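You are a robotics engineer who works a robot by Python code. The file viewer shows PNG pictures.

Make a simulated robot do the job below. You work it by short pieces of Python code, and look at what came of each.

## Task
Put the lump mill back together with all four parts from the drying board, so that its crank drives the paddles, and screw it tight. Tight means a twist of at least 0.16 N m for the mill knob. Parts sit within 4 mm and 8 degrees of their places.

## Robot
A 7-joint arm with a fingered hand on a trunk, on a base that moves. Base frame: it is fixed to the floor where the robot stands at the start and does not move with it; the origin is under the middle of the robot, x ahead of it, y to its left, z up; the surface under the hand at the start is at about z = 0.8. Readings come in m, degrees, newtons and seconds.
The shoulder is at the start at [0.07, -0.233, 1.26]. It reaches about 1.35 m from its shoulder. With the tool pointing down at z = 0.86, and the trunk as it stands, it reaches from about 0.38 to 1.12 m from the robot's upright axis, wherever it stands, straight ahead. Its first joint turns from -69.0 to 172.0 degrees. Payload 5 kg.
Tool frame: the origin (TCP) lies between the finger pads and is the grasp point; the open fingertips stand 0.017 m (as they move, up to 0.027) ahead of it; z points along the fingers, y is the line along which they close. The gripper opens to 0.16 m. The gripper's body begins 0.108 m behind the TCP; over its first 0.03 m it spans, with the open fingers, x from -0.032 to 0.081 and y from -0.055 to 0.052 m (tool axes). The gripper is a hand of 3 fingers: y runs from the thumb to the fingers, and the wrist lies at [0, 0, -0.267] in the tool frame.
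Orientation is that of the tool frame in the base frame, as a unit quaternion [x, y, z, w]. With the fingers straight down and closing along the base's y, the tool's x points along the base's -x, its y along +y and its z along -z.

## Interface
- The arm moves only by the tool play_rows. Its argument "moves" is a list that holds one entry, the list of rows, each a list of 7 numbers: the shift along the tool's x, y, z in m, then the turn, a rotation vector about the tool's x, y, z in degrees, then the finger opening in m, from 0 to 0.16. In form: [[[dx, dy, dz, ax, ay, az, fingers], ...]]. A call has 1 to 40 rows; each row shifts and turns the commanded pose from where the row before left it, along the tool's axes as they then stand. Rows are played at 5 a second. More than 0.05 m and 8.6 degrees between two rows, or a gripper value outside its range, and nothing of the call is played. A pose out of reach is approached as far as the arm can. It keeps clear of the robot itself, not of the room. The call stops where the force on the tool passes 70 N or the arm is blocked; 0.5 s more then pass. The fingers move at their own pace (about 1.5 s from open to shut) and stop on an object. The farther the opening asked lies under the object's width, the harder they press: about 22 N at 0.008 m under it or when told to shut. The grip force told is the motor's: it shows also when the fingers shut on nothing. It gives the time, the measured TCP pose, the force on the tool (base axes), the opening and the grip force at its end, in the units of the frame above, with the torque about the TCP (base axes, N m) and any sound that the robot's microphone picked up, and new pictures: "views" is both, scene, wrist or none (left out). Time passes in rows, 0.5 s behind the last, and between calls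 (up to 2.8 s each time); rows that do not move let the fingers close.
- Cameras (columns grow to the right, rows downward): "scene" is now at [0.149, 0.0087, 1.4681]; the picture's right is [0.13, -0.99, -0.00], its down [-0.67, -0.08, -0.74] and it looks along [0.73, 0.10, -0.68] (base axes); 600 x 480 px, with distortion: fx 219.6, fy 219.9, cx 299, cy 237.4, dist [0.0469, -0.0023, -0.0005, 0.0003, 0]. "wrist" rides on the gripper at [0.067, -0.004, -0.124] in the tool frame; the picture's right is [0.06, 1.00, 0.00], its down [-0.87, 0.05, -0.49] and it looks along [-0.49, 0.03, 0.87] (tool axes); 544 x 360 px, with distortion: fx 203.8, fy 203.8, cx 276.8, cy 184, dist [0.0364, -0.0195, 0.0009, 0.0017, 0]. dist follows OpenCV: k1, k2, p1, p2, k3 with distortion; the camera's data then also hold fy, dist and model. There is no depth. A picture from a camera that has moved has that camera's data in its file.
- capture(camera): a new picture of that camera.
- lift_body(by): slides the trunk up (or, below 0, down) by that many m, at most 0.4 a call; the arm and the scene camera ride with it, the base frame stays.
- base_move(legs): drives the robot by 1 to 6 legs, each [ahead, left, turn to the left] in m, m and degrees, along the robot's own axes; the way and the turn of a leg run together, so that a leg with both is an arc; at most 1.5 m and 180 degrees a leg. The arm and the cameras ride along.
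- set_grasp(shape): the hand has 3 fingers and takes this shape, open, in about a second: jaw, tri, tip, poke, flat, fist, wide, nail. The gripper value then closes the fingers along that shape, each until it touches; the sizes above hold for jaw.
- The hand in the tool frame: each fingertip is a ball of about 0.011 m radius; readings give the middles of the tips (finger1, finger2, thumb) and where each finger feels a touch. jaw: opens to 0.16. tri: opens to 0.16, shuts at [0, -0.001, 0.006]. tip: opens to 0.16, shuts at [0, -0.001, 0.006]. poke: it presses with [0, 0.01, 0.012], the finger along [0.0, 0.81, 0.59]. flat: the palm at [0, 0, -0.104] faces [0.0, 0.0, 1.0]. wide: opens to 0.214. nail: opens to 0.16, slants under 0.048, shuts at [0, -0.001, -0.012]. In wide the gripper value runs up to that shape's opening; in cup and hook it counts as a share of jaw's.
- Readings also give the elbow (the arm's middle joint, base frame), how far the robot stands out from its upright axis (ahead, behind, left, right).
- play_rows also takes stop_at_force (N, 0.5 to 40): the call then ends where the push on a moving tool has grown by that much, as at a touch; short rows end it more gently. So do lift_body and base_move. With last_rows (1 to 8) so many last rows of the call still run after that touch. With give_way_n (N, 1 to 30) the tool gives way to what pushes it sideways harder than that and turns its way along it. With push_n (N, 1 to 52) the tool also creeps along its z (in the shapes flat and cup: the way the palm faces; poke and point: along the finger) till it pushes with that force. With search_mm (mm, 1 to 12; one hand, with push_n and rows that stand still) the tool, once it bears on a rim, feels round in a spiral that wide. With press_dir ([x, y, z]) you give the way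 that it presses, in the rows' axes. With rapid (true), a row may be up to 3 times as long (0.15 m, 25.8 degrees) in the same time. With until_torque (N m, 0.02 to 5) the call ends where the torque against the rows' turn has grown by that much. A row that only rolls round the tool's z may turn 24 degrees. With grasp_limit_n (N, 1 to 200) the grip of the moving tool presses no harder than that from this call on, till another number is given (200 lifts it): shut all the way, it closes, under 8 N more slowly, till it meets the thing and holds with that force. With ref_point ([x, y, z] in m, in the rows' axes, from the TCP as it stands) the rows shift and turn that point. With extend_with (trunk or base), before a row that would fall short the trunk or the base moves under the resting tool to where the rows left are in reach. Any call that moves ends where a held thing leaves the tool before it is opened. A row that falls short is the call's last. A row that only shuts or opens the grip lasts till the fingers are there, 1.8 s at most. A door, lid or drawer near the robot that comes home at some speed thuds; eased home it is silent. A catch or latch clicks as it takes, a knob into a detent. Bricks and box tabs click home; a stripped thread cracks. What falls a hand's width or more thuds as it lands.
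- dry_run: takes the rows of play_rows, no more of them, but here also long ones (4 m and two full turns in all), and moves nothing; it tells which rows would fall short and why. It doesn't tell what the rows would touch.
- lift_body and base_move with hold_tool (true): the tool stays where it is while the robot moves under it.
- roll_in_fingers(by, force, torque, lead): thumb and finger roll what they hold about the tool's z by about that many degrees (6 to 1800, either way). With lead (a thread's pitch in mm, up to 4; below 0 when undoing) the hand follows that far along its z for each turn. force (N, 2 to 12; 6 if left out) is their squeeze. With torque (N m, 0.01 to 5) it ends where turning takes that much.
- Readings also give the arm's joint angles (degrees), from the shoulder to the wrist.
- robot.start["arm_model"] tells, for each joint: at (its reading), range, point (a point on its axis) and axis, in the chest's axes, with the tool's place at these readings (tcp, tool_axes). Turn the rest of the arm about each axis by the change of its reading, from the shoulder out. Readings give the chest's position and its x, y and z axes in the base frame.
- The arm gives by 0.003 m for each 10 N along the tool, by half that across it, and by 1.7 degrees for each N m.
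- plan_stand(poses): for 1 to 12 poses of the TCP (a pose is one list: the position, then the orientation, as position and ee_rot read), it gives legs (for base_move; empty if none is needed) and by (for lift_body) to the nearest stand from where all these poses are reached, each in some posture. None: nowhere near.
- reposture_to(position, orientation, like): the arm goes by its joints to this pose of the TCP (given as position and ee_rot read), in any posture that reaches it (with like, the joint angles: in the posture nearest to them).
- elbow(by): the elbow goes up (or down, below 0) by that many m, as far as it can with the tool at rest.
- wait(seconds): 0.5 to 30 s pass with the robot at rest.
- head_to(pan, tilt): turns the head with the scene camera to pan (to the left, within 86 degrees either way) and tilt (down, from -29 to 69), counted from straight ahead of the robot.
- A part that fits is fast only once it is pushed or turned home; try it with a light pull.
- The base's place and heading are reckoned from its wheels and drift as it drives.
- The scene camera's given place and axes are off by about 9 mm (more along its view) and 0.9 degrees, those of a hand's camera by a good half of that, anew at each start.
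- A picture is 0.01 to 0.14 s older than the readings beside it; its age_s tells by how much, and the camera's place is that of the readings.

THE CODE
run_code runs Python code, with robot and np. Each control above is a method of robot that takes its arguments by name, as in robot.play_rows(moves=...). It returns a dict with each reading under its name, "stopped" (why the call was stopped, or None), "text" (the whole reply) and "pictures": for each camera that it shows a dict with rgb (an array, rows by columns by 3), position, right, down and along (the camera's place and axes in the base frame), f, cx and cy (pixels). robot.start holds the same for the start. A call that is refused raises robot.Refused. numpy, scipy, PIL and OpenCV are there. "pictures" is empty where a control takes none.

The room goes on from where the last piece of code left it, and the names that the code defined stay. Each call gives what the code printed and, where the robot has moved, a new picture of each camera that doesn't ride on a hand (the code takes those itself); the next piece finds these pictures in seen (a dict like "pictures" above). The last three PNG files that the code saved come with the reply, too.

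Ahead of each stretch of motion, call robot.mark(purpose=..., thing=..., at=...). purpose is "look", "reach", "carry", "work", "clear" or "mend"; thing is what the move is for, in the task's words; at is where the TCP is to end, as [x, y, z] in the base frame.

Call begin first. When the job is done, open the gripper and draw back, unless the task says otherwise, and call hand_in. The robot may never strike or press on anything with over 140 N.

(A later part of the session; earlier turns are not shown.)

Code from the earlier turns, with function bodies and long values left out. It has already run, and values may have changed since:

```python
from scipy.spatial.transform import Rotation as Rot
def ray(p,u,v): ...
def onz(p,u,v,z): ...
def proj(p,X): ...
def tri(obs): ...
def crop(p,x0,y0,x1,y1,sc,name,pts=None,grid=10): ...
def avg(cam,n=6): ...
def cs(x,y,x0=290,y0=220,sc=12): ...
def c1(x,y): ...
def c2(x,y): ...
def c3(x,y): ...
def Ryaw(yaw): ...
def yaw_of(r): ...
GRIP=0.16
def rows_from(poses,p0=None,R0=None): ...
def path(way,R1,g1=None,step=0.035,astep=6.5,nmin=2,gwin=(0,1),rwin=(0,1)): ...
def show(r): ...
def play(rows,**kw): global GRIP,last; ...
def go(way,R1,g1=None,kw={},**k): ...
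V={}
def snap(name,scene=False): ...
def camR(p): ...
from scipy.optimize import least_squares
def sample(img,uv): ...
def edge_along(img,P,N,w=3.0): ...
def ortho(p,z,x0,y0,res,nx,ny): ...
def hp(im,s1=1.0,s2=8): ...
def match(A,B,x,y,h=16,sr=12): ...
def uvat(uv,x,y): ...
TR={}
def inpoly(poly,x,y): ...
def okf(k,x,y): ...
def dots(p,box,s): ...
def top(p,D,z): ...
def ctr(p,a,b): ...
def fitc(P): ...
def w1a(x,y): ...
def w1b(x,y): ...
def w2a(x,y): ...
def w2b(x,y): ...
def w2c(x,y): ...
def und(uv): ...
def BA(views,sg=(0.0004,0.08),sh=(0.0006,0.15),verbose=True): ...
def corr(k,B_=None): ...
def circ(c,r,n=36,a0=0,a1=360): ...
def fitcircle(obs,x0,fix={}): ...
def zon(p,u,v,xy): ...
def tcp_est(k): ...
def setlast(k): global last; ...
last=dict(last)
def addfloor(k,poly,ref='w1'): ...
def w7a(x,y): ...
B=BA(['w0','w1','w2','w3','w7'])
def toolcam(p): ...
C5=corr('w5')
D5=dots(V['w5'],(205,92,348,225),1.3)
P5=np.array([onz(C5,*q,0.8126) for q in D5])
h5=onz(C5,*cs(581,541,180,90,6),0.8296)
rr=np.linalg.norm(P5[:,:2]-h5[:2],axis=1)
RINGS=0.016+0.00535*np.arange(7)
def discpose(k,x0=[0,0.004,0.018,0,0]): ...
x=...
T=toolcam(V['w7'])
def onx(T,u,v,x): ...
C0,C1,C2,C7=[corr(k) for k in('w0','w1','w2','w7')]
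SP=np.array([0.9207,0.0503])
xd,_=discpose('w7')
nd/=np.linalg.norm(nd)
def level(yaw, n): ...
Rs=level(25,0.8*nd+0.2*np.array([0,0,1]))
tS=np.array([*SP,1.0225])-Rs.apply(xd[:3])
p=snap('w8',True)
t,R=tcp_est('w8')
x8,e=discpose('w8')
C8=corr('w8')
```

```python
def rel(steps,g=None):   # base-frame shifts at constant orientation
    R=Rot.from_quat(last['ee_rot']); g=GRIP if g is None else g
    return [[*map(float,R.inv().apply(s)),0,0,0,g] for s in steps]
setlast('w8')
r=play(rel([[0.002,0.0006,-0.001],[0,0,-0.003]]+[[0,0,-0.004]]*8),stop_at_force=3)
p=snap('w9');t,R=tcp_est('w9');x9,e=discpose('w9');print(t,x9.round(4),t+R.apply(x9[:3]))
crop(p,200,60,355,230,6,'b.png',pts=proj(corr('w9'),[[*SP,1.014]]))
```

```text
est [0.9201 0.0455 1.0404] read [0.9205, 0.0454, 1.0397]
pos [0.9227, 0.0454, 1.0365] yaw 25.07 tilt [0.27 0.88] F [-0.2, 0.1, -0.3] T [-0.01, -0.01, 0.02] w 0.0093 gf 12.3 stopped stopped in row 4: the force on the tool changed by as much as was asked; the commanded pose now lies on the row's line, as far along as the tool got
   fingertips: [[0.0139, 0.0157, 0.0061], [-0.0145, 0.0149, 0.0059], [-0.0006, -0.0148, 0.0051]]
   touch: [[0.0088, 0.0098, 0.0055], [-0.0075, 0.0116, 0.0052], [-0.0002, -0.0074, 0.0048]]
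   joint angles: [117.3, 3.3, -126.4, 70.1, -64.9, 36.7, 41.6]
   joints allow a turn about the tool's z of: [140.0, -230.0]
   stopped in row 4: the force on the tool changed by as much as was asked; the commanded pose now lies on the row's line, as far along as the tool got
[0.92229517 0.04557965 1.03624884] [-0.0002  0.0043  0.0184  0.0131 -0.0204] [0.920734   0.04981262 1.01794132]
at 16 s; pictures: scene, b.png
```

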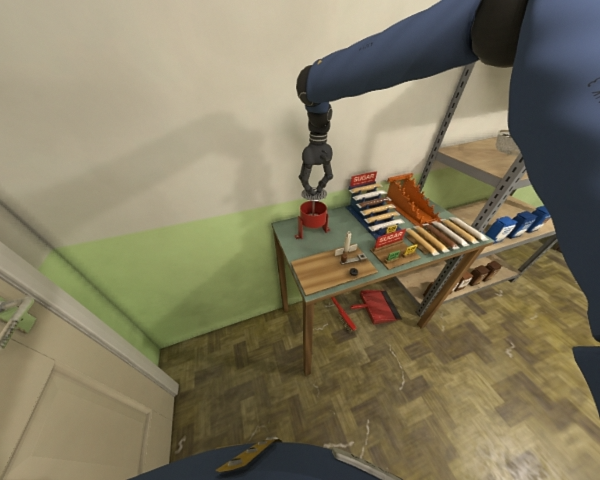

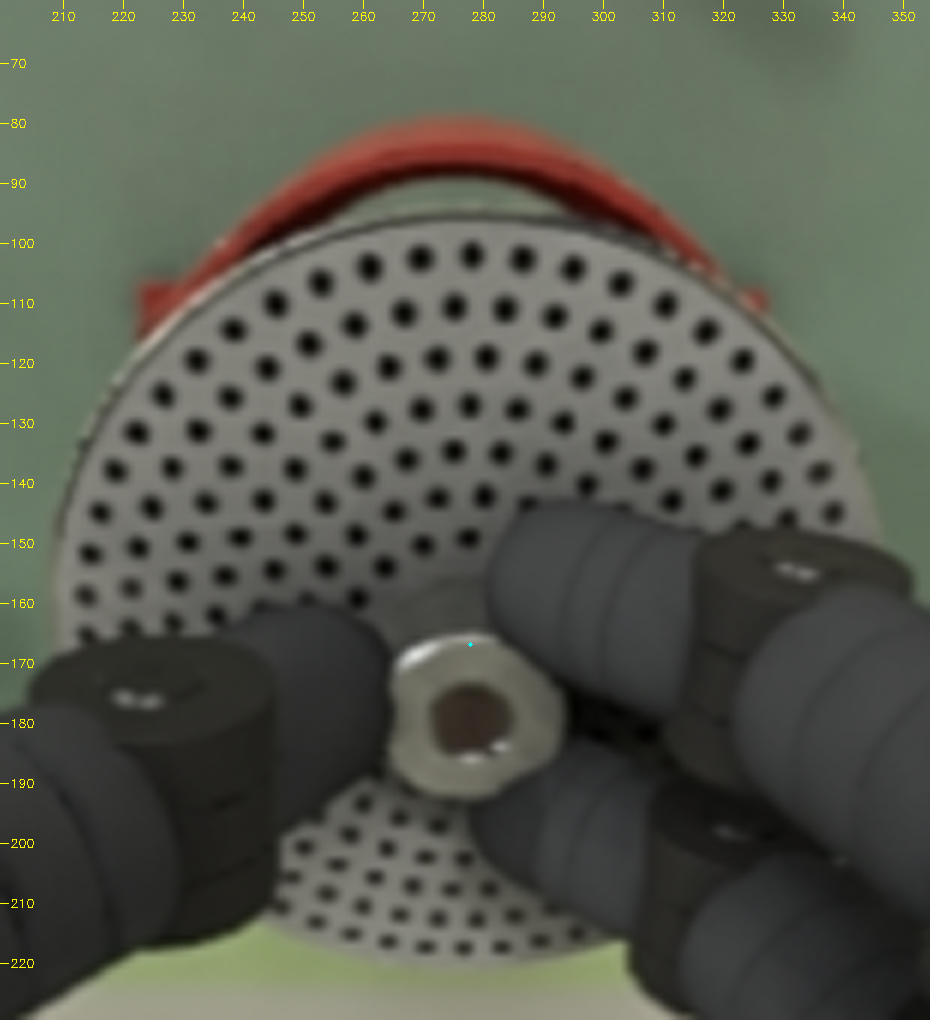

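```python
addfloor('w8',[(396,0),(470,0),(447,58),(465,70),(450,114),(372,112)])
addfloor('w9',[(396,0),(470,0),(447,58),(465,70),(450,114),(372,112)])
B=BA(['w0','w1','w2','w3','w7','w8','w9'],verbose=True)
ims=[]
for k,box,sc in(('w0',(240,150,310,225),7),('w1',(210,205,305,335),5),('w9',(215,70,335,125),6)):
    Ck=corr(k)
    crop(V[k],*box,sc*2 if k!='w9' else 9,'t_%s.png'%k,pts=proj(Ck,np.r_[circ([*SP,0.946],0.0565,48),circ([*SP,0.880],0.0565,48),[[*SP,1.014],[*SP,1.0]]]))
```

```text
w8 35
w9 32
mount [ 6.660e-02 -1.000e-04 -1.245e-01] [ 0.17 -0.15  0.35] given offs [0.0052 0.0013 0.0013] [ 0.19 -0.11  0.32] r [-0.0007  0.001 ]
rms 0.1745970186312166 0.5218741618810038
[[ 1.  -0.2  0.7  0.4  0.2 -0.4]
 [-1.2 -1.  -1.7  0.4 -0.3 -0.7]
 [ 1.2 -0.   0.3 -0.7 -0.7  0.5]
 [-0.2  0.1  0.3 -0.5 -0.8  0.4]
 [-0.   0.5 -0.8  0.2  0.9  0.1]
 [-0.2 -0.1  0.6  0.3 -0.  -0.4]
 [-0.4  0.5 -0.2 -0.2  0.7  0.4]]
[[-0.5 -0.4 -1.1 -0.9  0.6 -0.6]
 [-1.5 -1.1  0.3  0.5 -0.   0.2]
 [-0.4  0.2  0.2  0.9 -0.2 -0.4]
 [ 0.3 -0.4 -0.4  0.  -0.1 -0. ]
 [ 0.5  0.5  2.3 -0.3 -0.2  0.5]
 [ 0.5  0.3 -1.3  0.   0.2  0.3]
 [ 0.4  0.8  0.6 -0.3 -0.3  0.1]]
hub [7.005e-01 3.000e-04 8.295e-01]
knob [ 0.6908 -0.1229  0.8287]
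crank [ 0.7732 -0.1599  0.8282]
handle [ 0.7434 -0.0867  0.8551]
bc1 [ 0.7151 -0.2147  0.8119]
bc3 [0.7281 0.1251 0.8111]
bc4 [0.5787 0.0478 0.8093]
bolt [0.8862 0.1174 0.8099]
bolt2 [ 0.9569 -0.0179  0.8083]
tip [0.9205 0.0502 1.0143]
rotor [ 0.8    -0.0979  0.9181]
padL [ 0.7758 -0.0512  0.8467]
padR [ 0.8219 -0.1407  0.8444]
bc2 [ 0.8669 -0.1413  0.8046]
disc z 0.8125188996281534
at 16 s; pictures: t_w0.png, t_w1.png, t_w9.png
```

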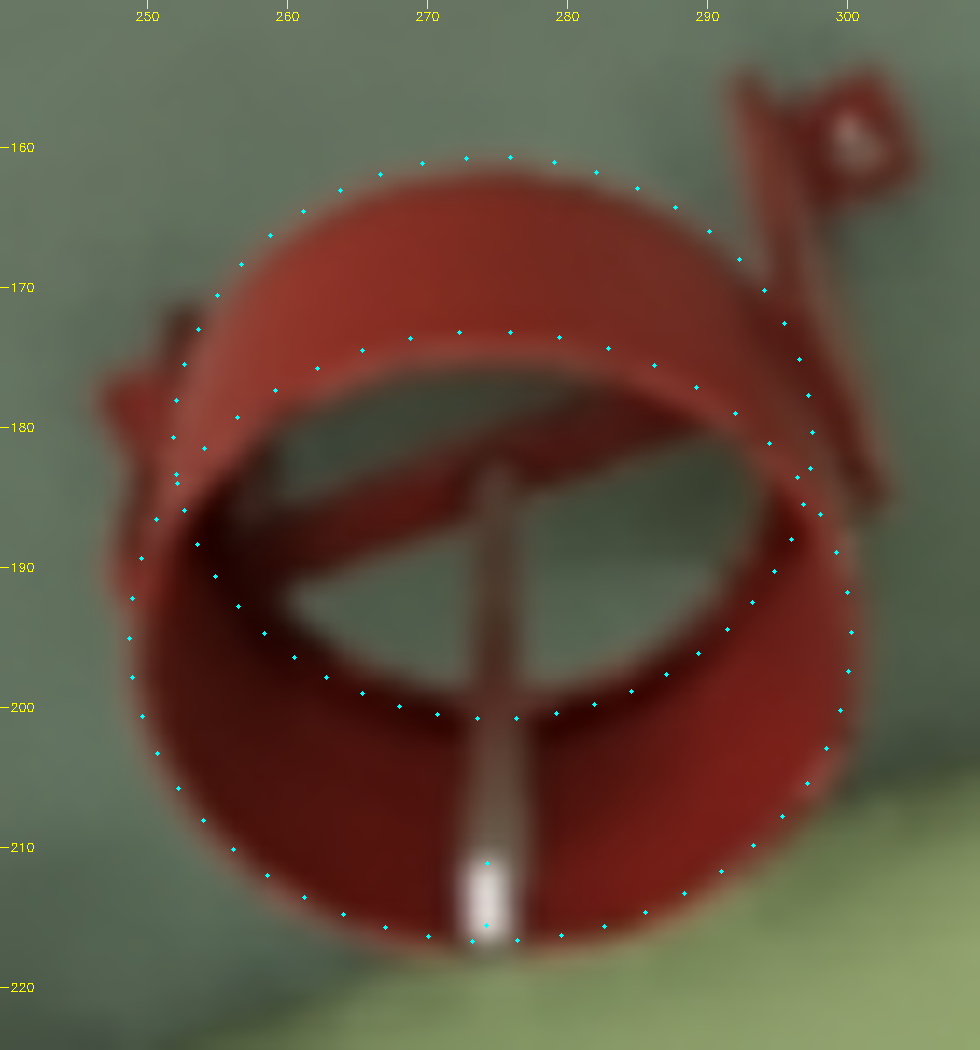

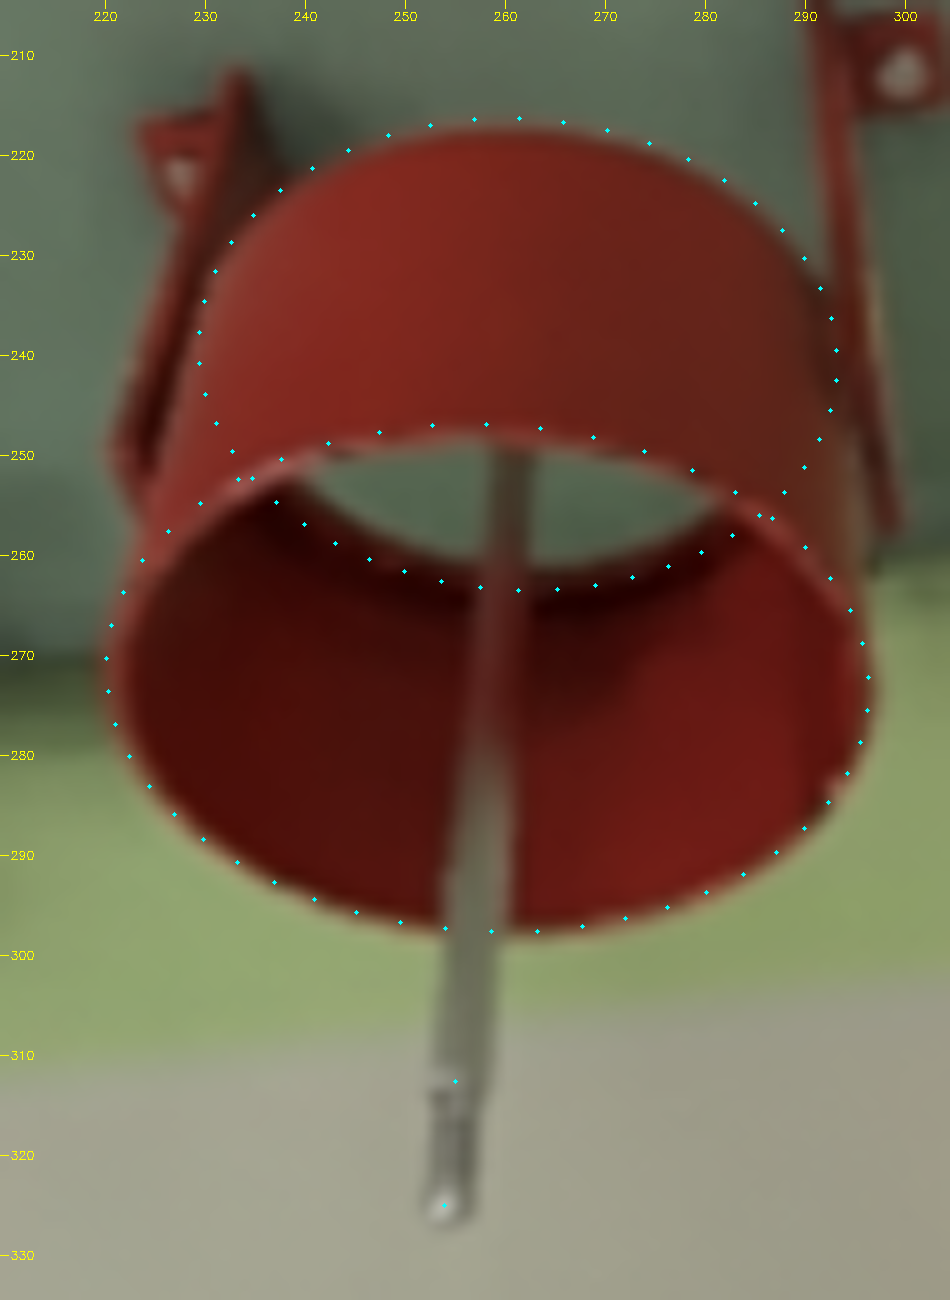

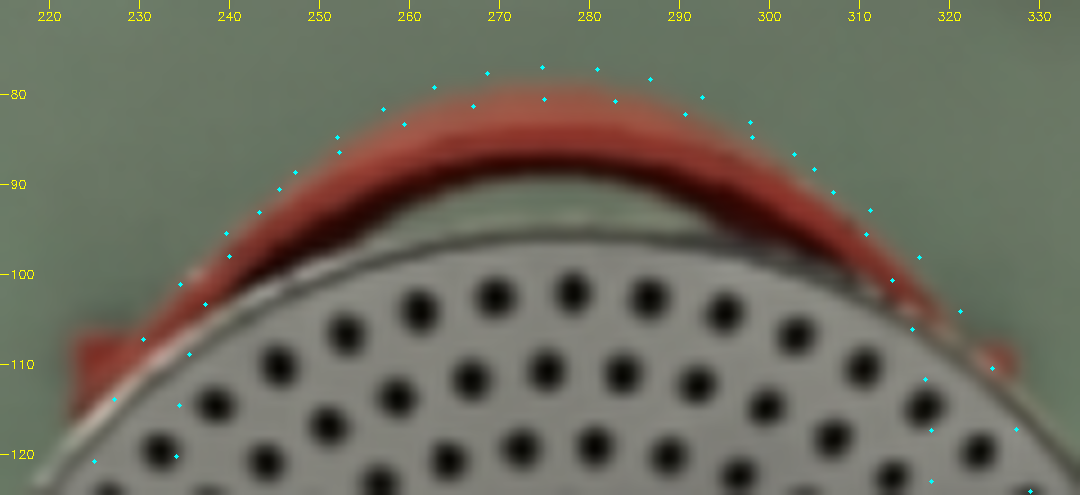

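```python
def ring_edges(p,c,r,a0,a1,n=25,w=2.0,img=None):
    a=np.radians(np.linspace(a0,a1,n));u=np.stack([np.cos(a),np.sin(a),0*a],1);tn=np.stack([-np.sin(a),np.cos(a),0*a],1)
    P=proj(p,np.array(c)+r*u);T=proj(p,np.array(c)+r*u+1e-4*tn)-P;T/=np.linalg.norm(T,axis=1)[:,None];N=np.stack([T[:,1],-T[:,0]],1)
    E,g,ok=edge_along(p['rgb'] if img is None else img,P,N,w);return E[ok&(g>6)]
def ringres(p,E,c,r):
    out=[]
    o=p['position'];D=np.array([ray(p,*q)[1] for q in E]);X=o+D*((c[2]-o[2])/D[:,2])[:,None]
    v=X-c;L=np.linalg.norm(v,axis=1);Y=c+v*(r/L)[:,None];tn=np.cross([0,0,1],v/L[:,None])
    P=proj(p,Y);T=proj(p,Y+1e-4*tn)-P;T/=np.linalg.norm(T,axis=1)[:,None];return (E-P)[:,0]*T[:,1]-(E-P)[:,1]*T[:,0]
x=np.array([0.923,0.0513,0.945,0.8795,0.057,0.0538])
spec=[('w0',2,4,-80,85),('w0',3,4,120,235),('w0',2,5,150,215),('w1',2,4,-65,90),('w1',3,4,135,240),('w1',2,5,165,215),('w2',3,4,130,235),('w7',2,4,-25,5),('w7',2,4,30,62),('w8',3,4,180,230),('w9',3,4,180,230),('w9',2,5,165,245),('w8',2,5,175,235)]
CC={k:corr(k) for k in B['C']}
for it in range(3):
    EE=[ring_edges(CC[k],[x[0],x[1],x[i]],x[j],a0,a1,w=1.6) for k,i,j,a0,a1 in spec]
    f=lambda x:np.concatenate([ringres(CC[s[0]],E,np.array([x[0],x[1],x[s[1]]]),x[s[2]]) for s,E in zip(spec,EE)])
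    s=least_squares(f,x,loss='soft_l1',f_scale=0.3,x_scale=1e-3);x=s.x;print(x.round(4),np.std(s.fun))
for sp,E in zip(spec,EE): r=ringres(CC[sp[0]],E,np.array([x[0],x[1],x[sp[1]]]),x[sp[2]]);print(sp,len(E),r.mean().round(2),r.std().round(2))
t,R=tcp_est('w9');print('hole',t+R.apply(x9[:3]))
for k in('w0','w1','w7'): print(zon(CC[k],*TR['tip'][k],x[:2]))
```

```text
[0.9238 0.0512 0.9439 0.8796 0.0573 0.0543] 0.31708541081019587
[0.924  0.0512 0.9434 0.8796 0.0575 0.0545] 0.3593214603311015
[0.924  0.0512 0.9434 0.8797 0.0575 0.0545] 0.36780964855056675
('w0', 2, 4, -80, 85) 25 0.2 0.45
('w0', 3, 4, 120, 235) 23 0.26 0.12
('w0', 2, 5, 150, 215) 25 0.54 0.15
('w1', 2, 4, -65, 90) 24 -0.07 0.36
('w1', 3, 4, 135, 240) 25 -0.1 0.17
('w1', 2, 5, 165, 215) 25 -0.31 0.62
('w2', 3, 4, 130, 235) 25 -0.02 0.2
('w7', 2, 4, -25, 5) 25 0.04 0.22
('w7', 2, 4, 30, 62) 24 0.01 0.37
('w8', 3, 4, 180, 230) 24 -0.01 0.32
('w9', 3, 4, 180, 230) 23 -0.05 0.23
('w9', 2, 5, 165, 245) 23 -0.11 0.22
('w8', 2, 5, 175, 235) 24 0.02 0.14
hole [0.92083246 0.04995438 1.01787372]
[0.924  0.0503 1.0094]
[0.924  0.0512 1.0125]
[0.924  0.0512 1.0108]
at 16 s; pictures: none, as the robot has not moved
```

```python
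SP=np.array([0.924,0.0512])
setlast('w9')
r=play(rel([[0.0016,0.0006,0.0005],[0.0016,0.0006,-0.0005],[0,0,-0.002]]+[[0,0,-0.004]]*7),stop_at_force=3)
p=snap('w10');t,R=tcp_est('w10');x9,e=discpose('w10');print(t,x9.round(4),t+R.apply(x9[:3]))
crop(p,200,60,355,230,6,'b.png',pts=proj(corr('w10'),[[*SP,1.012]]))
```

```text
est [0.9224 0.0457 1.0362] read [0.9227, 0.0454, 1.0365]
pos [0.9259, 0.0481, 1.0076] yaw 25.07 tilt [0.27 0.88] F [-0.8, -2.5, -1.7] T [-0.05, -0.03, 0.0] w 0.0091 gf 12.1 stopped stopped in row 10: the force on the tool changed by as much as was asked; the commanded pose now lies on the row's line, as far along as the tool got
   fingertips: [[0.0155, 0.0155, 0.006], [-0.0145, 0.0149, 0.0059], [-0.0002, -0.0167, 0.0044]]
   touch: [[0.0097, 0.0092, 0.0054], [-0.0081, 0.0099, 0.0062], [-0.0005, -0.0069, 0.0057]]
   joint angles: [115.2, 3.0, -126.4, 69.5, -64.3, 35.2, 41.7]
   joints allow a turn about the tool's z of: [140.0, -230.0]
   stopped in row 10: the force on the tool changed by as much as was asked; the commanded pose now lies on the row's line, as far along as the tool got
[0.92611385 0.04800531 1.00709906] [ 0.0001  0.004   0.0186  0.0213 -0.0184] [0.92440161 0.05181301 0.98858969]
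at 19 s; pictures: scene, b.png
```

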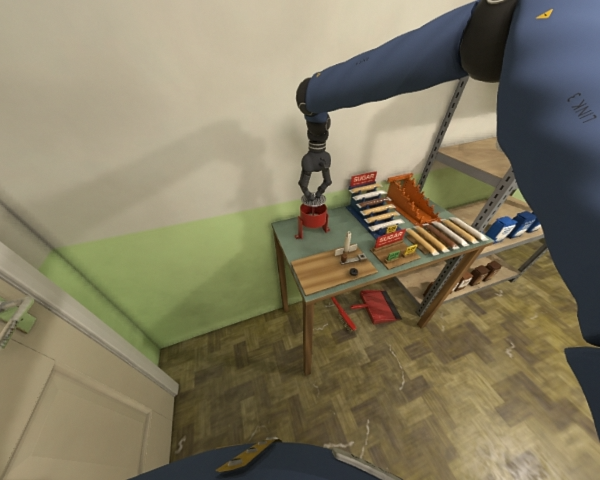

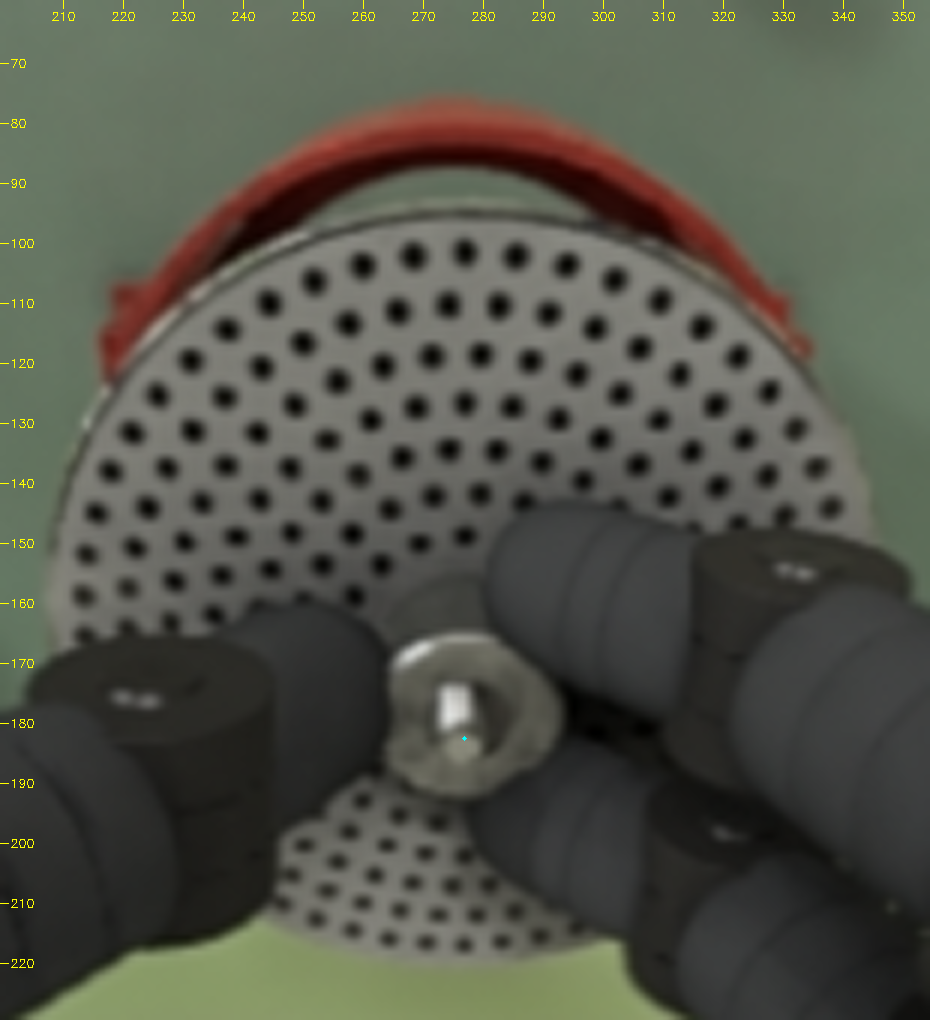

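```python
setlast('w10')
r=play(rel([[-0.0004,-0.0012,-0.005]]+[[0,0,-0.005]]*14),stop_at_force=7)
p=snap('w11',True);t,R=tcp_est('w11');x9,e=discpose('w11');print(t,x9.round(4),t+R.apply(x9[:3]))
crop(p,120,40,430,300,4,'b.png',pts=proj(corr('w11'),[[*SP,1.012]]))
crop(V['w11_s'],280,150,360,250,9,'s.png')
```

```text
est [0.9261 0.048  1.0071] read [0.9259, 0.0481, 1.0076]
pos [0.9261, 0.0468, 0.9337] yaw 25.07 tilt [0.5  0.93] F [-0.3, -0.6, -1.3] T [-0.01, 0.0, 0.03] w 0.009 gf 12.5 stopped None
   fingertips: [[0.0155, 0.0155, 0.006], [-0.0145, 0.0149, 0.0059], [-0.0004, -0.0155, 0.0052]]
   touch: [[0.0082, 0.0089, 0.0061], [-0.0085, 0.0104, 0.0058], [-0.0003, -0.0067, 0.0052]]
   joint angles: [110.2, 3.5, -126.3, 69.9, -62.0, 30.3, 42.7]
   joints allow a turn about the tool's z of: [140.0, -230.0]
[0.92586    0.04762364 0.93461164] [-0.0001  0.0043  0.0185  0.0219 -0.0181] [0.92424209 0.05177738 0.91618086]
at 23 s; pictures: scene, b.png, s.png
```

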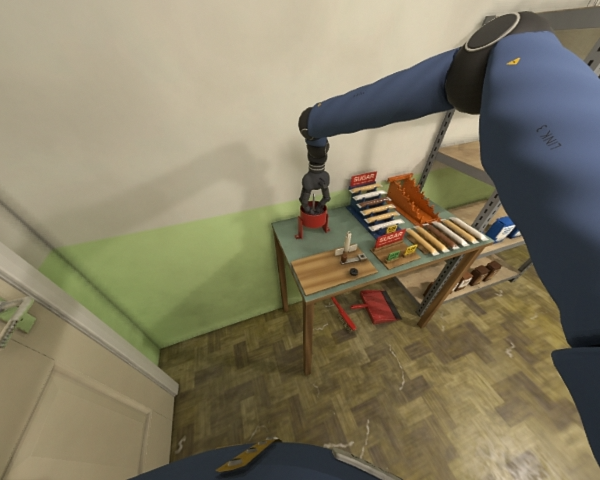

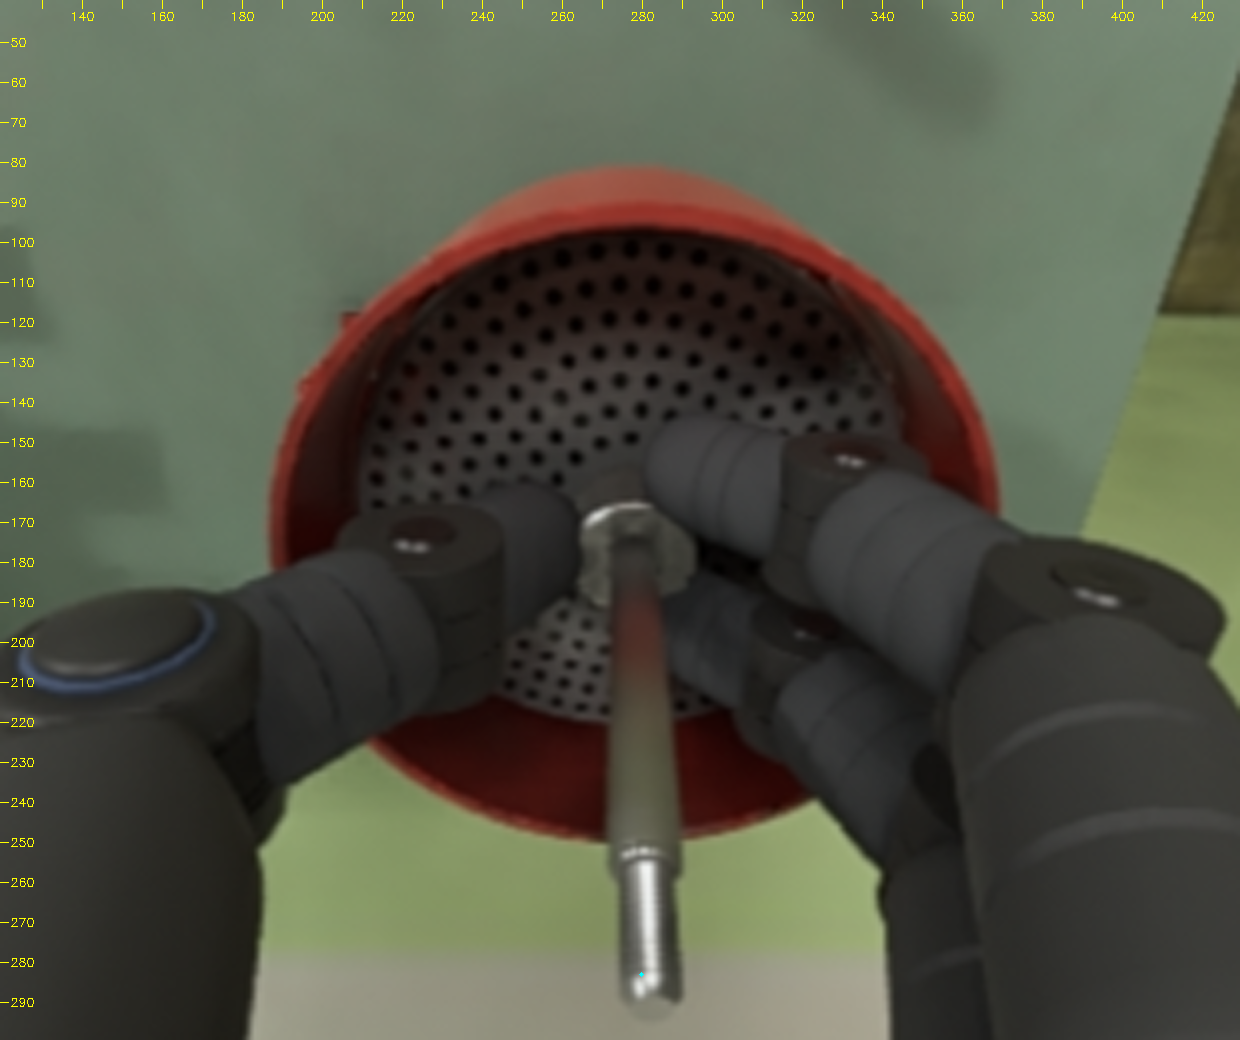

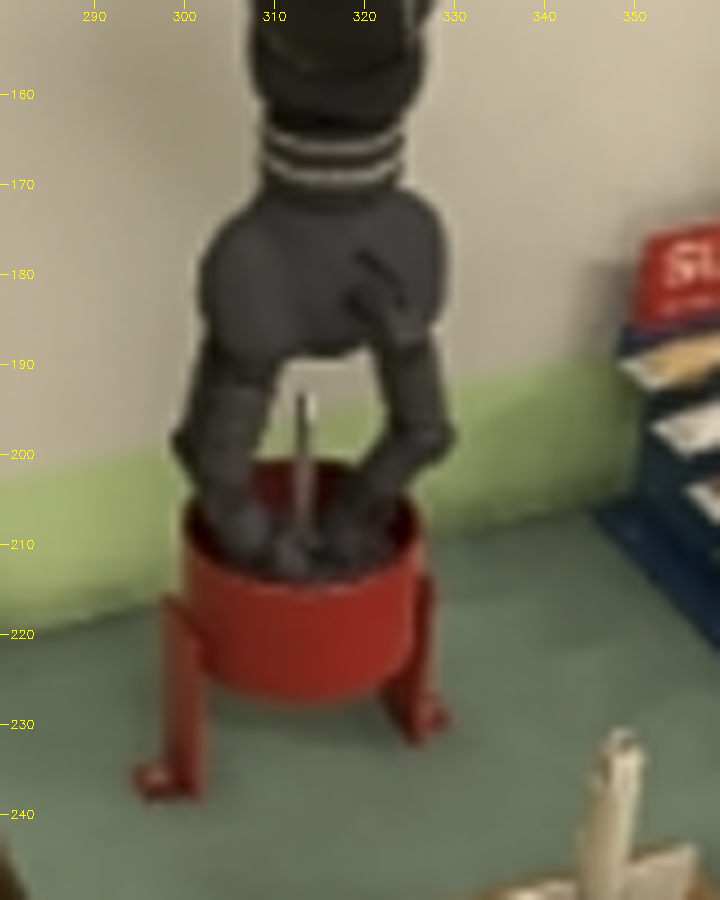

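```python
r=play(rel([[0,0,-0.0045],[0,0,-0.0045]]),stop_at_force=4)
if r['stopped'] is None:
    robot.mark(purpose='clear',thing='sieve disc',at=[0.926,0.047,1.045])
    r=play([[0,0,0,0,0,0,0.021],[0,0,0,0,0,0,0.021]])
p=snap('w12',True);t,R=tcp_est('w12');x9,e=discpose('w12',[0,0.004,0.036,0,0]);print(t,x9.round(4),e,t+R.apply(x9[:3]))
crop(p,120,40,430,360,3.5,'b.png',pts=proj(corr('w12'),[[*SP,1.012]]))
```

```text
pos [0.9267, 0.0478, 0.9247] yaw 24.96 tilt [0.41 0.8 ] F [-0.3, -0.4, -0.5] T [-0.01, 0.02, 0.0] w 0.009 gf 11.9 stopped None
   fingertips: [[0.0155, 0.0155, 0.006], [-0.0145, 0.0149, 0.0059], [-0.0004, -0.0155, 0.0052]]
   touch: [[0.0096, 0.0101, 0.0065], [-0.0087, 0.0091, 0.0053], [-0.0009, -0.0068, 0.0056]]
   joint angles: [109.8, 3.2, -127.1, 69.8, -61.1, 30.1, 43.2]
   joints allow a turn about the tool's z of: [140.0, -230.0]
pos [0.9263, 0.0485, 0.924] yaw 25.07 tilt [0.39 0.91] F [-1.5, 2.1, 1.6] T [-0.08, -0.02, 0.03] w 0.0217 gf 0.1 stopped None
   mean force: [-0.33, 0.47, 0.01]
   fingertips: [[0.0154, 0.0194, 0.0068], [-0.0154, 0.0215, 0.0062], [0.0003, -0.0229, 0.0041]]
   touch: [-, -, [0.0003, -0.052, -0.0214]]
   joint angles: [109.8, 3.2, -127.1, 69.8, -61.1, 30.1, 43.2]
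   joints allow a turn about the tool's z of: [140.0, -230.0]
[0.92580686 0.04874834 0.92451868] [ 0.0008  0.0028  0.037   0.0197 -0.009 ] 0.11689343840180777 [0.92414391 0.05144551 0.88756349]
at 25 s; pictures: scene, b.png
```

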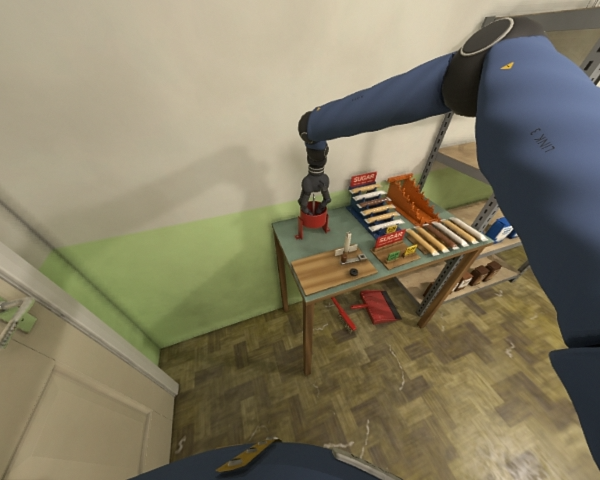

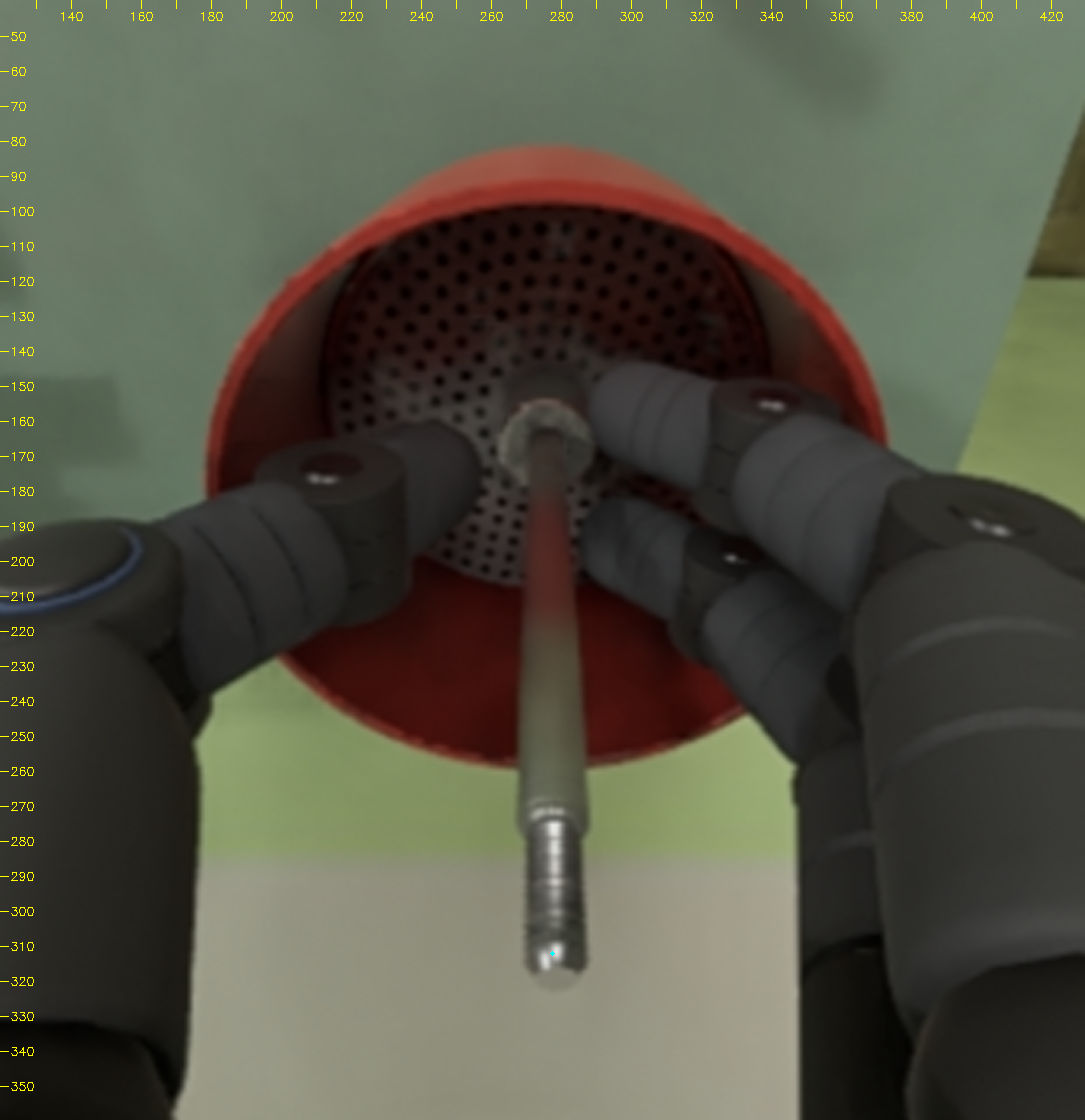

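```python
C12=corr('w12')
print('tip',zon(C12,*cs(556,965,120,40,3.5),SP),'shoulder',zon(C12,*cs(553,822,120,40,3.5),SP))
setlast('w12');p0=np.array(last['position'])
ROT=np.array([0.7995,-0.097]);RR=Ryaw(27)
tR=np.array([*ROT,0.965])-RR.apply([0,0.004,0])
P=path([[p0[0],p0[1]-0.001,1.02],[p0[0],p0[1]-0.001,1.06],[0.85,-0.04,1.06],[tR[0],tR[1],1.01],tR],RR,0.046,step=0.035,gwin=(0.12,0.5),rwin=(0.3,0.9))
rows=rows_from(P)
for q,Q,g in P: print(q.round(3),round(g,3))
robot.mark(purpose='reach',thing='paddle rotor',at=[float(tR[0]),float(tR[1]),0.878])
play(rows)
p=snap('w13',True);C13=corr('w13');print(tcp_est('w13')[0],tR)
crop(p,0,0,544,360,2.4,'w.png',grid=20,pts=proj(C13,np.array([B['P'][n] for n in('rotor','padL','padR','crank','handle','knob')])))
crop(p,210,90,340,200,9,'a.png',pts=proj(C13,np.array([B['P'][n] for n in('rotor','padL','padR')])))
```

```text
tip [0.9238 0.0515 1.013 ] shoulder [0.9239 0.0514 0.9987]
est [0.9258 0.0487 0.9245] read [0.9263, 0.0485, 0.924]
[0.926 0.049 0.938] 0.021
[0.926 0.048 0.958] 0.021
[0.926 0.048 0.982] 0.023
[0.926 0.048 1.011] 0.028
[0.926 0.048 1.042] 0.034
[0.908 0.028 1.058] 0.04
[0.886 0.002 1.06 ] 0.046
[ 0.864 -0.024  1.057] 0.046
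[ 0.843 -0.049  1.049] 0.046
[ 0.826 -0.07   1.035] 0.046
[ 0.812 -0.088  1.018] 0.046
[ 0.803 -0.099  0.998] 0.046
[ 0.801 -0.101  0.979] 0.046
[ 0.801 -0.101  0.965] 0.046
pos [0.801, -0.102, 0.9626] yaw 26.71 tilt [-0.13  0.56] F [-0.8, 0.0, -0.2] T [0.01, 0.02, -0.02] w 0.0454 gf 0.0 stopped None
   fingertips: [[0.0152, 0.0333, 0.0055], [-0.0154, 0.0328, 0.0059], [-0.0009, -0.035, 0.0049]]
   joint angles: [118.6, 22.3, -126.3, 98.6, -61.5, 22.4, 46.9]
   joints allow a turn about the tool's z of: [130.0, -220.0]
[ 0.8009575  -0.10192249  0.96272333] [ 0.80131596 -0.10056403  0.965     ]
at 28 s; pictures: scene, w.png, a.png
```

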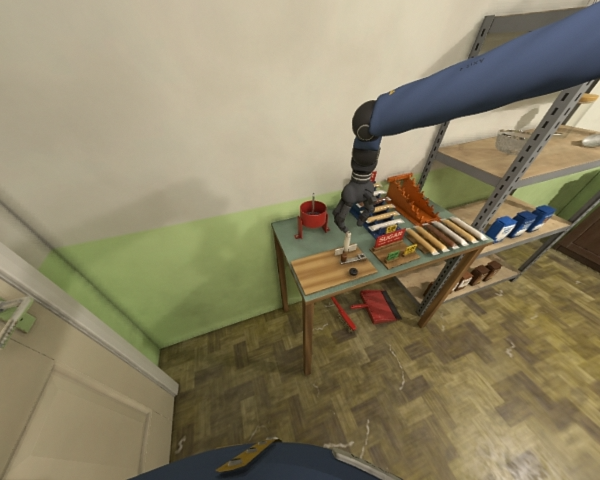

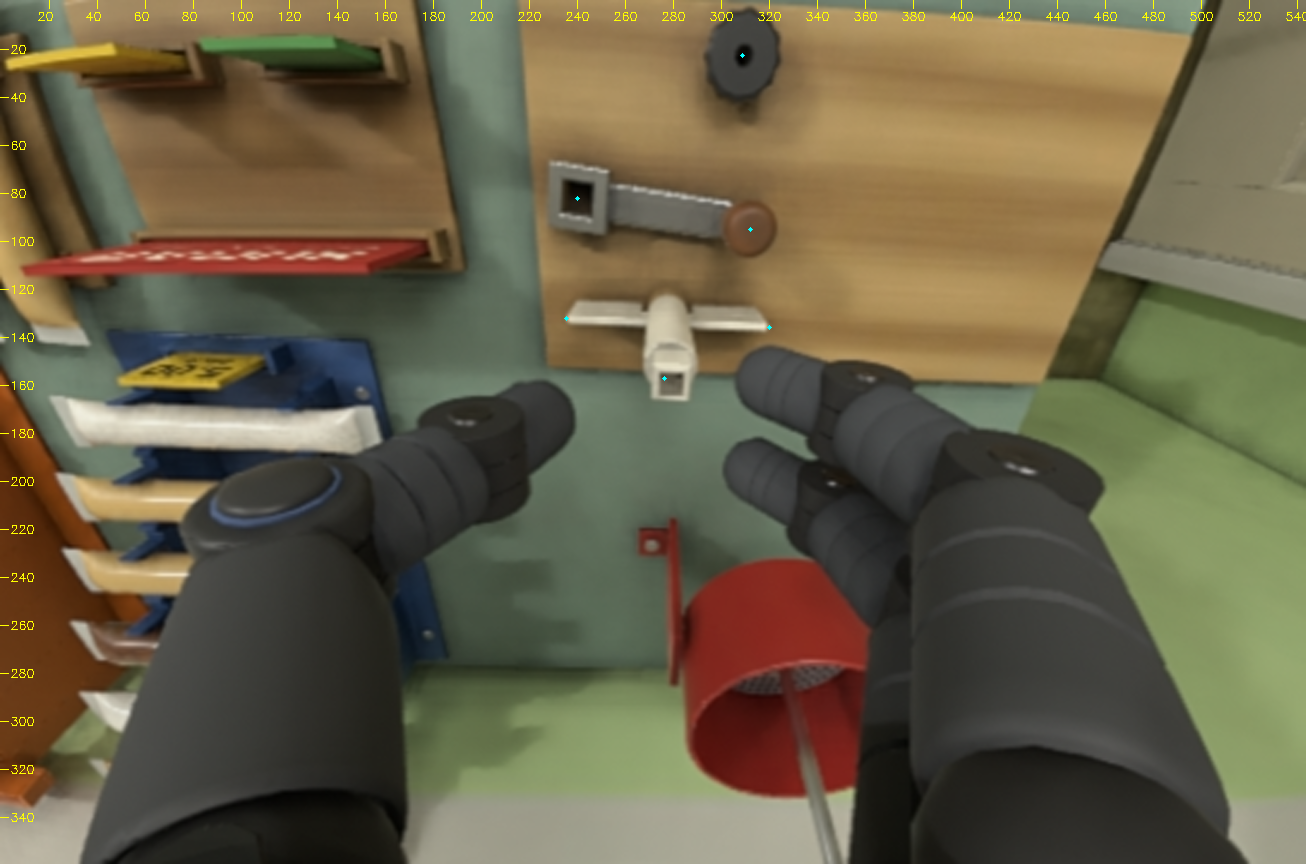

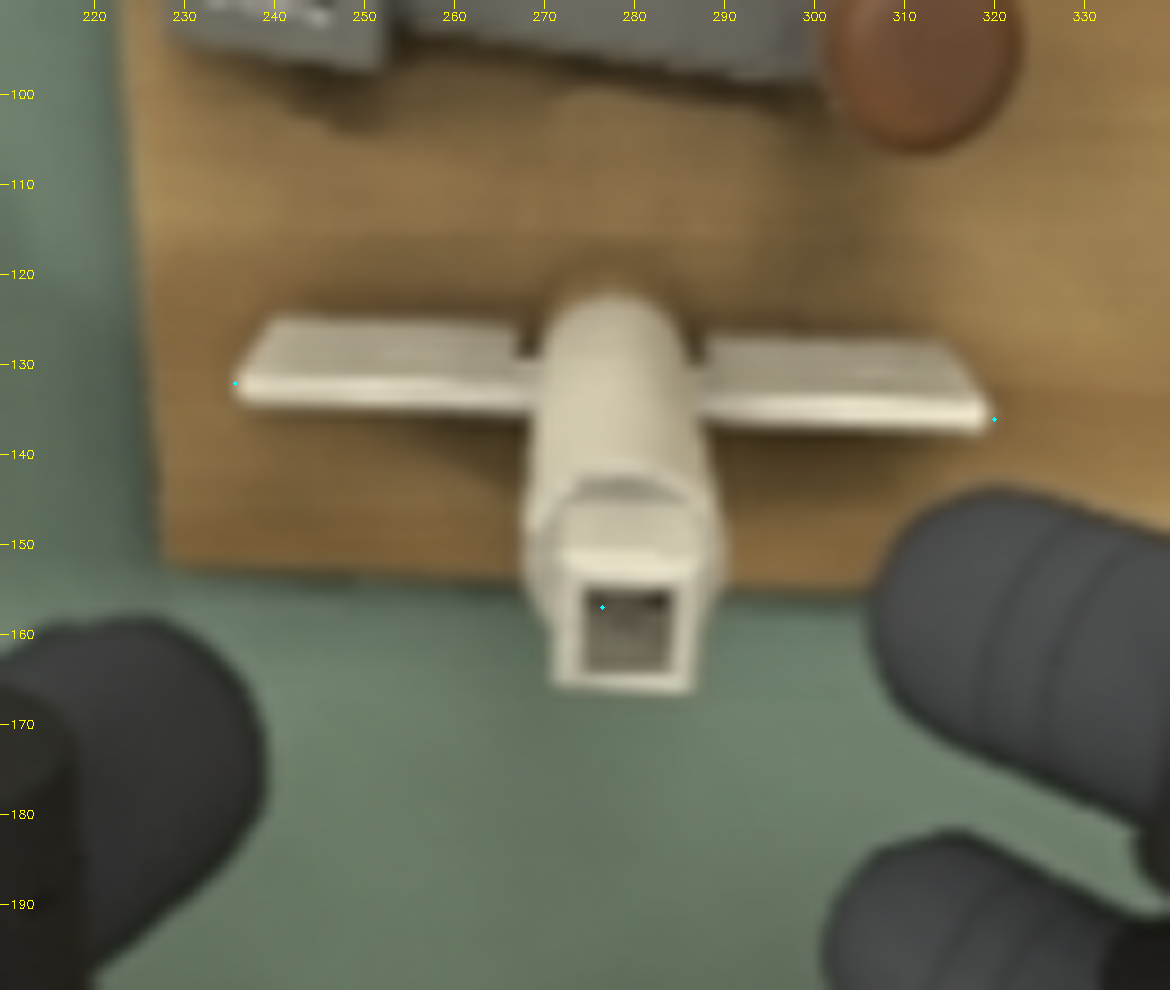

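```python
def a13(x,y): return cs(x,y,210,90,9)
TR['rotor']={'w7':w7a(372,600),'w13':a13(628,629)}
TR['padL']['w13']=a13(986,415);TR['padR']['w13']=a13(238,389)
C7=corr('w7')
top,_=tri([(C7,*w7a(372,600)),(C13,*a13(628,629))]);print('top',top,_)
for n in('padL','padR'): print(n,tri([(corr(k),*q) for k,q in TR[n].items()]))
sq=np.array([onz(C13,*a13(*q),top[2]) for q in[(556,551),(698,554),(694,693),(552,687)]]);print(sq.round(4),np.linalg.norm(sq-np.roll(sq,1,0),axis=1),sq.mean(0))
sq=np.array([onz(C13,*a13(*q),top[2]) for q in[(583,585),(676,587),(674,674),(580,671)]]);print(np.linalg.norm(sq-np.roll(sq,1,0),axis=1),sq.mean(0))
print('shoulder ctr',zon(C13,*a13(624,555),top[:2]),zon(C13,*a13(524,555),top[:2]),zon(C13,*a13(724,555),top[:2]))
a,b=onz(C13,*a13(238,389),0.8455),onz(C13,*a13(986,415),0.8455);print((a+b)/2,np.linalg.norm(a-b),np.degrees(np.arctan2(*(b-a)[[1,0]]))-90)
print('pad bottom',[onz(C13,*a13(*q),0.8105).round(4) for q in [(272,316),(942,341)]])
crop(V['w13'],220,55,335,120,11,'a.png',pts=proj(C13,np.array([B['P'][n] for n in('crank','handle')])))
```

```text
top [ 0.7991 -0.0958  0.9233] [0.0001, 0.0001]
padL (array([ 0.7762, -0.0516,  0.8447]), [0.0005, 0.0003, 0.0003])
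padR (array([ 0.8219, -0.1405,  0.8446]), [0.0006, 0.0003, 0.0001, 0.0006])
[[ 0.7955 -0.1056  0.9233]
 [ 0.7891 -0.0939  0.9233]
 [ 0.8015 -0.0868  0.9233]
 [ 0.8078 -0.0992  0.9233]] [0.01394803 0.01334075 0.01429108 0.01389835] [ 0.79849726 -0.09634705  0.9233    ]
[0.0088651  0.00882236 0.00897905 0.00914856] [ 0.79898001 -0.09570563  0.9233    ]
shoulder ctr [ 0.799  -0.0957  0.9027] [ 0.8034 -0.1053  0.9054] [ 0.7921 -0.088   0.9086]
[ 0.79904735 -0.09608546  0.8455    ] 0.09925067064367346 27.69987107334383
pad bottom [array([ 0.8213, -0.1412,  0.8105]), array([ 0.7751, -0.0528,  0.8105])]
at 28 s; pictures: a.png
```

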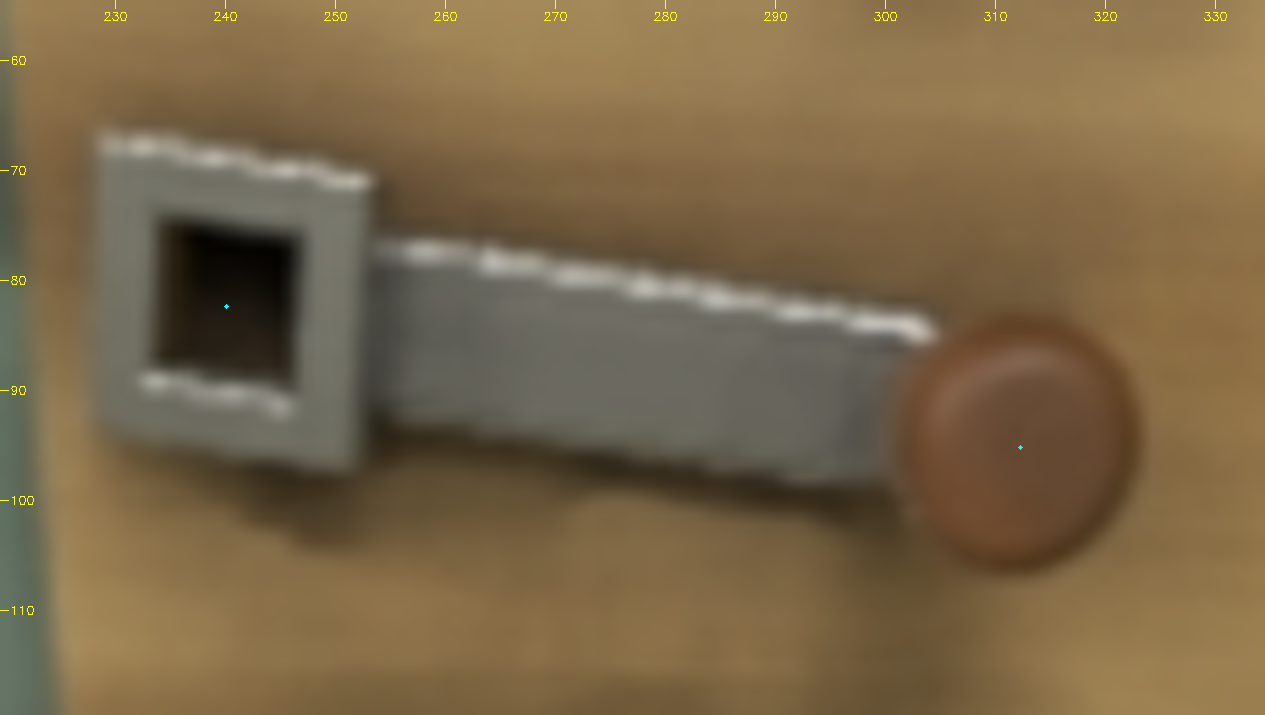

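```python
setlast('w13')
ROT=np.array([0.7991,-0.0959]);RR=Ryaw(27.4)
tR=np.array([*ROT,0.876])-RR.apply([0,0.004,0])
go([[tR[0],tR[1],0.945],tR],RR,0.036,step=0.0065,kw=dict(stop_at_force=2.5),gwin=(0.4,1))
p=snap('w14');C14=corr('w14');print(tcp_est('w14')[0],tR)
def rotor_pts(c,R):  # c: paddle-bottom centre, R: rotation (y along the paddles, z up)
    L=[[sx*0.007,sy*0.007,0.113] for sx in(-1,1) for sy in(-1,1)]+[[sx*0.0045,sy*0.0045,0.113] for sx in(-1,1) for sy in(-1,1)]+[[0,s*0.0497,0.0345] for s in(-1,1)]+[[-0.002,s*0.0497,0] for s in(-1,1)]
    return np.array(c)+R.apply(L)
crop(p,170,110,380,290,6,'a.png',pts=proj(C14,rotor_pts([*ROT,0.8103],Rot.from_euler('z',27.5,degrees=True))))
```

```text
est [ 0.801  -0.1019  0.9627] read [0.801, -0.102, 0.9626]
pos [0.8011, -0.1012, 0.8784] yaw 27.77 tilt [0.19 0.17] F [-0.1, -0.4, 0.3] T [-0.04, -0.02, -0.02] w 0.0364 gf 0.1 stopped None
   fingertips: [[0.0147, 0.0291, 0.0065], [-0.015, 0.0293, 0.0053], [0.0002, -0.0298, 0.0054]]
   joint angles: [112.0, 21.7, -127.0, 97.7, -59.1, 16.0, 46.2]
   joints allow a turn about the tool's z of: [130.0, -220.0]
[ 0.80098431 -0.10097028  0.87698477] [ 0.8009408  -0.09945126  0.876     ]
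at 33 s; pictures: scene, a.png
```

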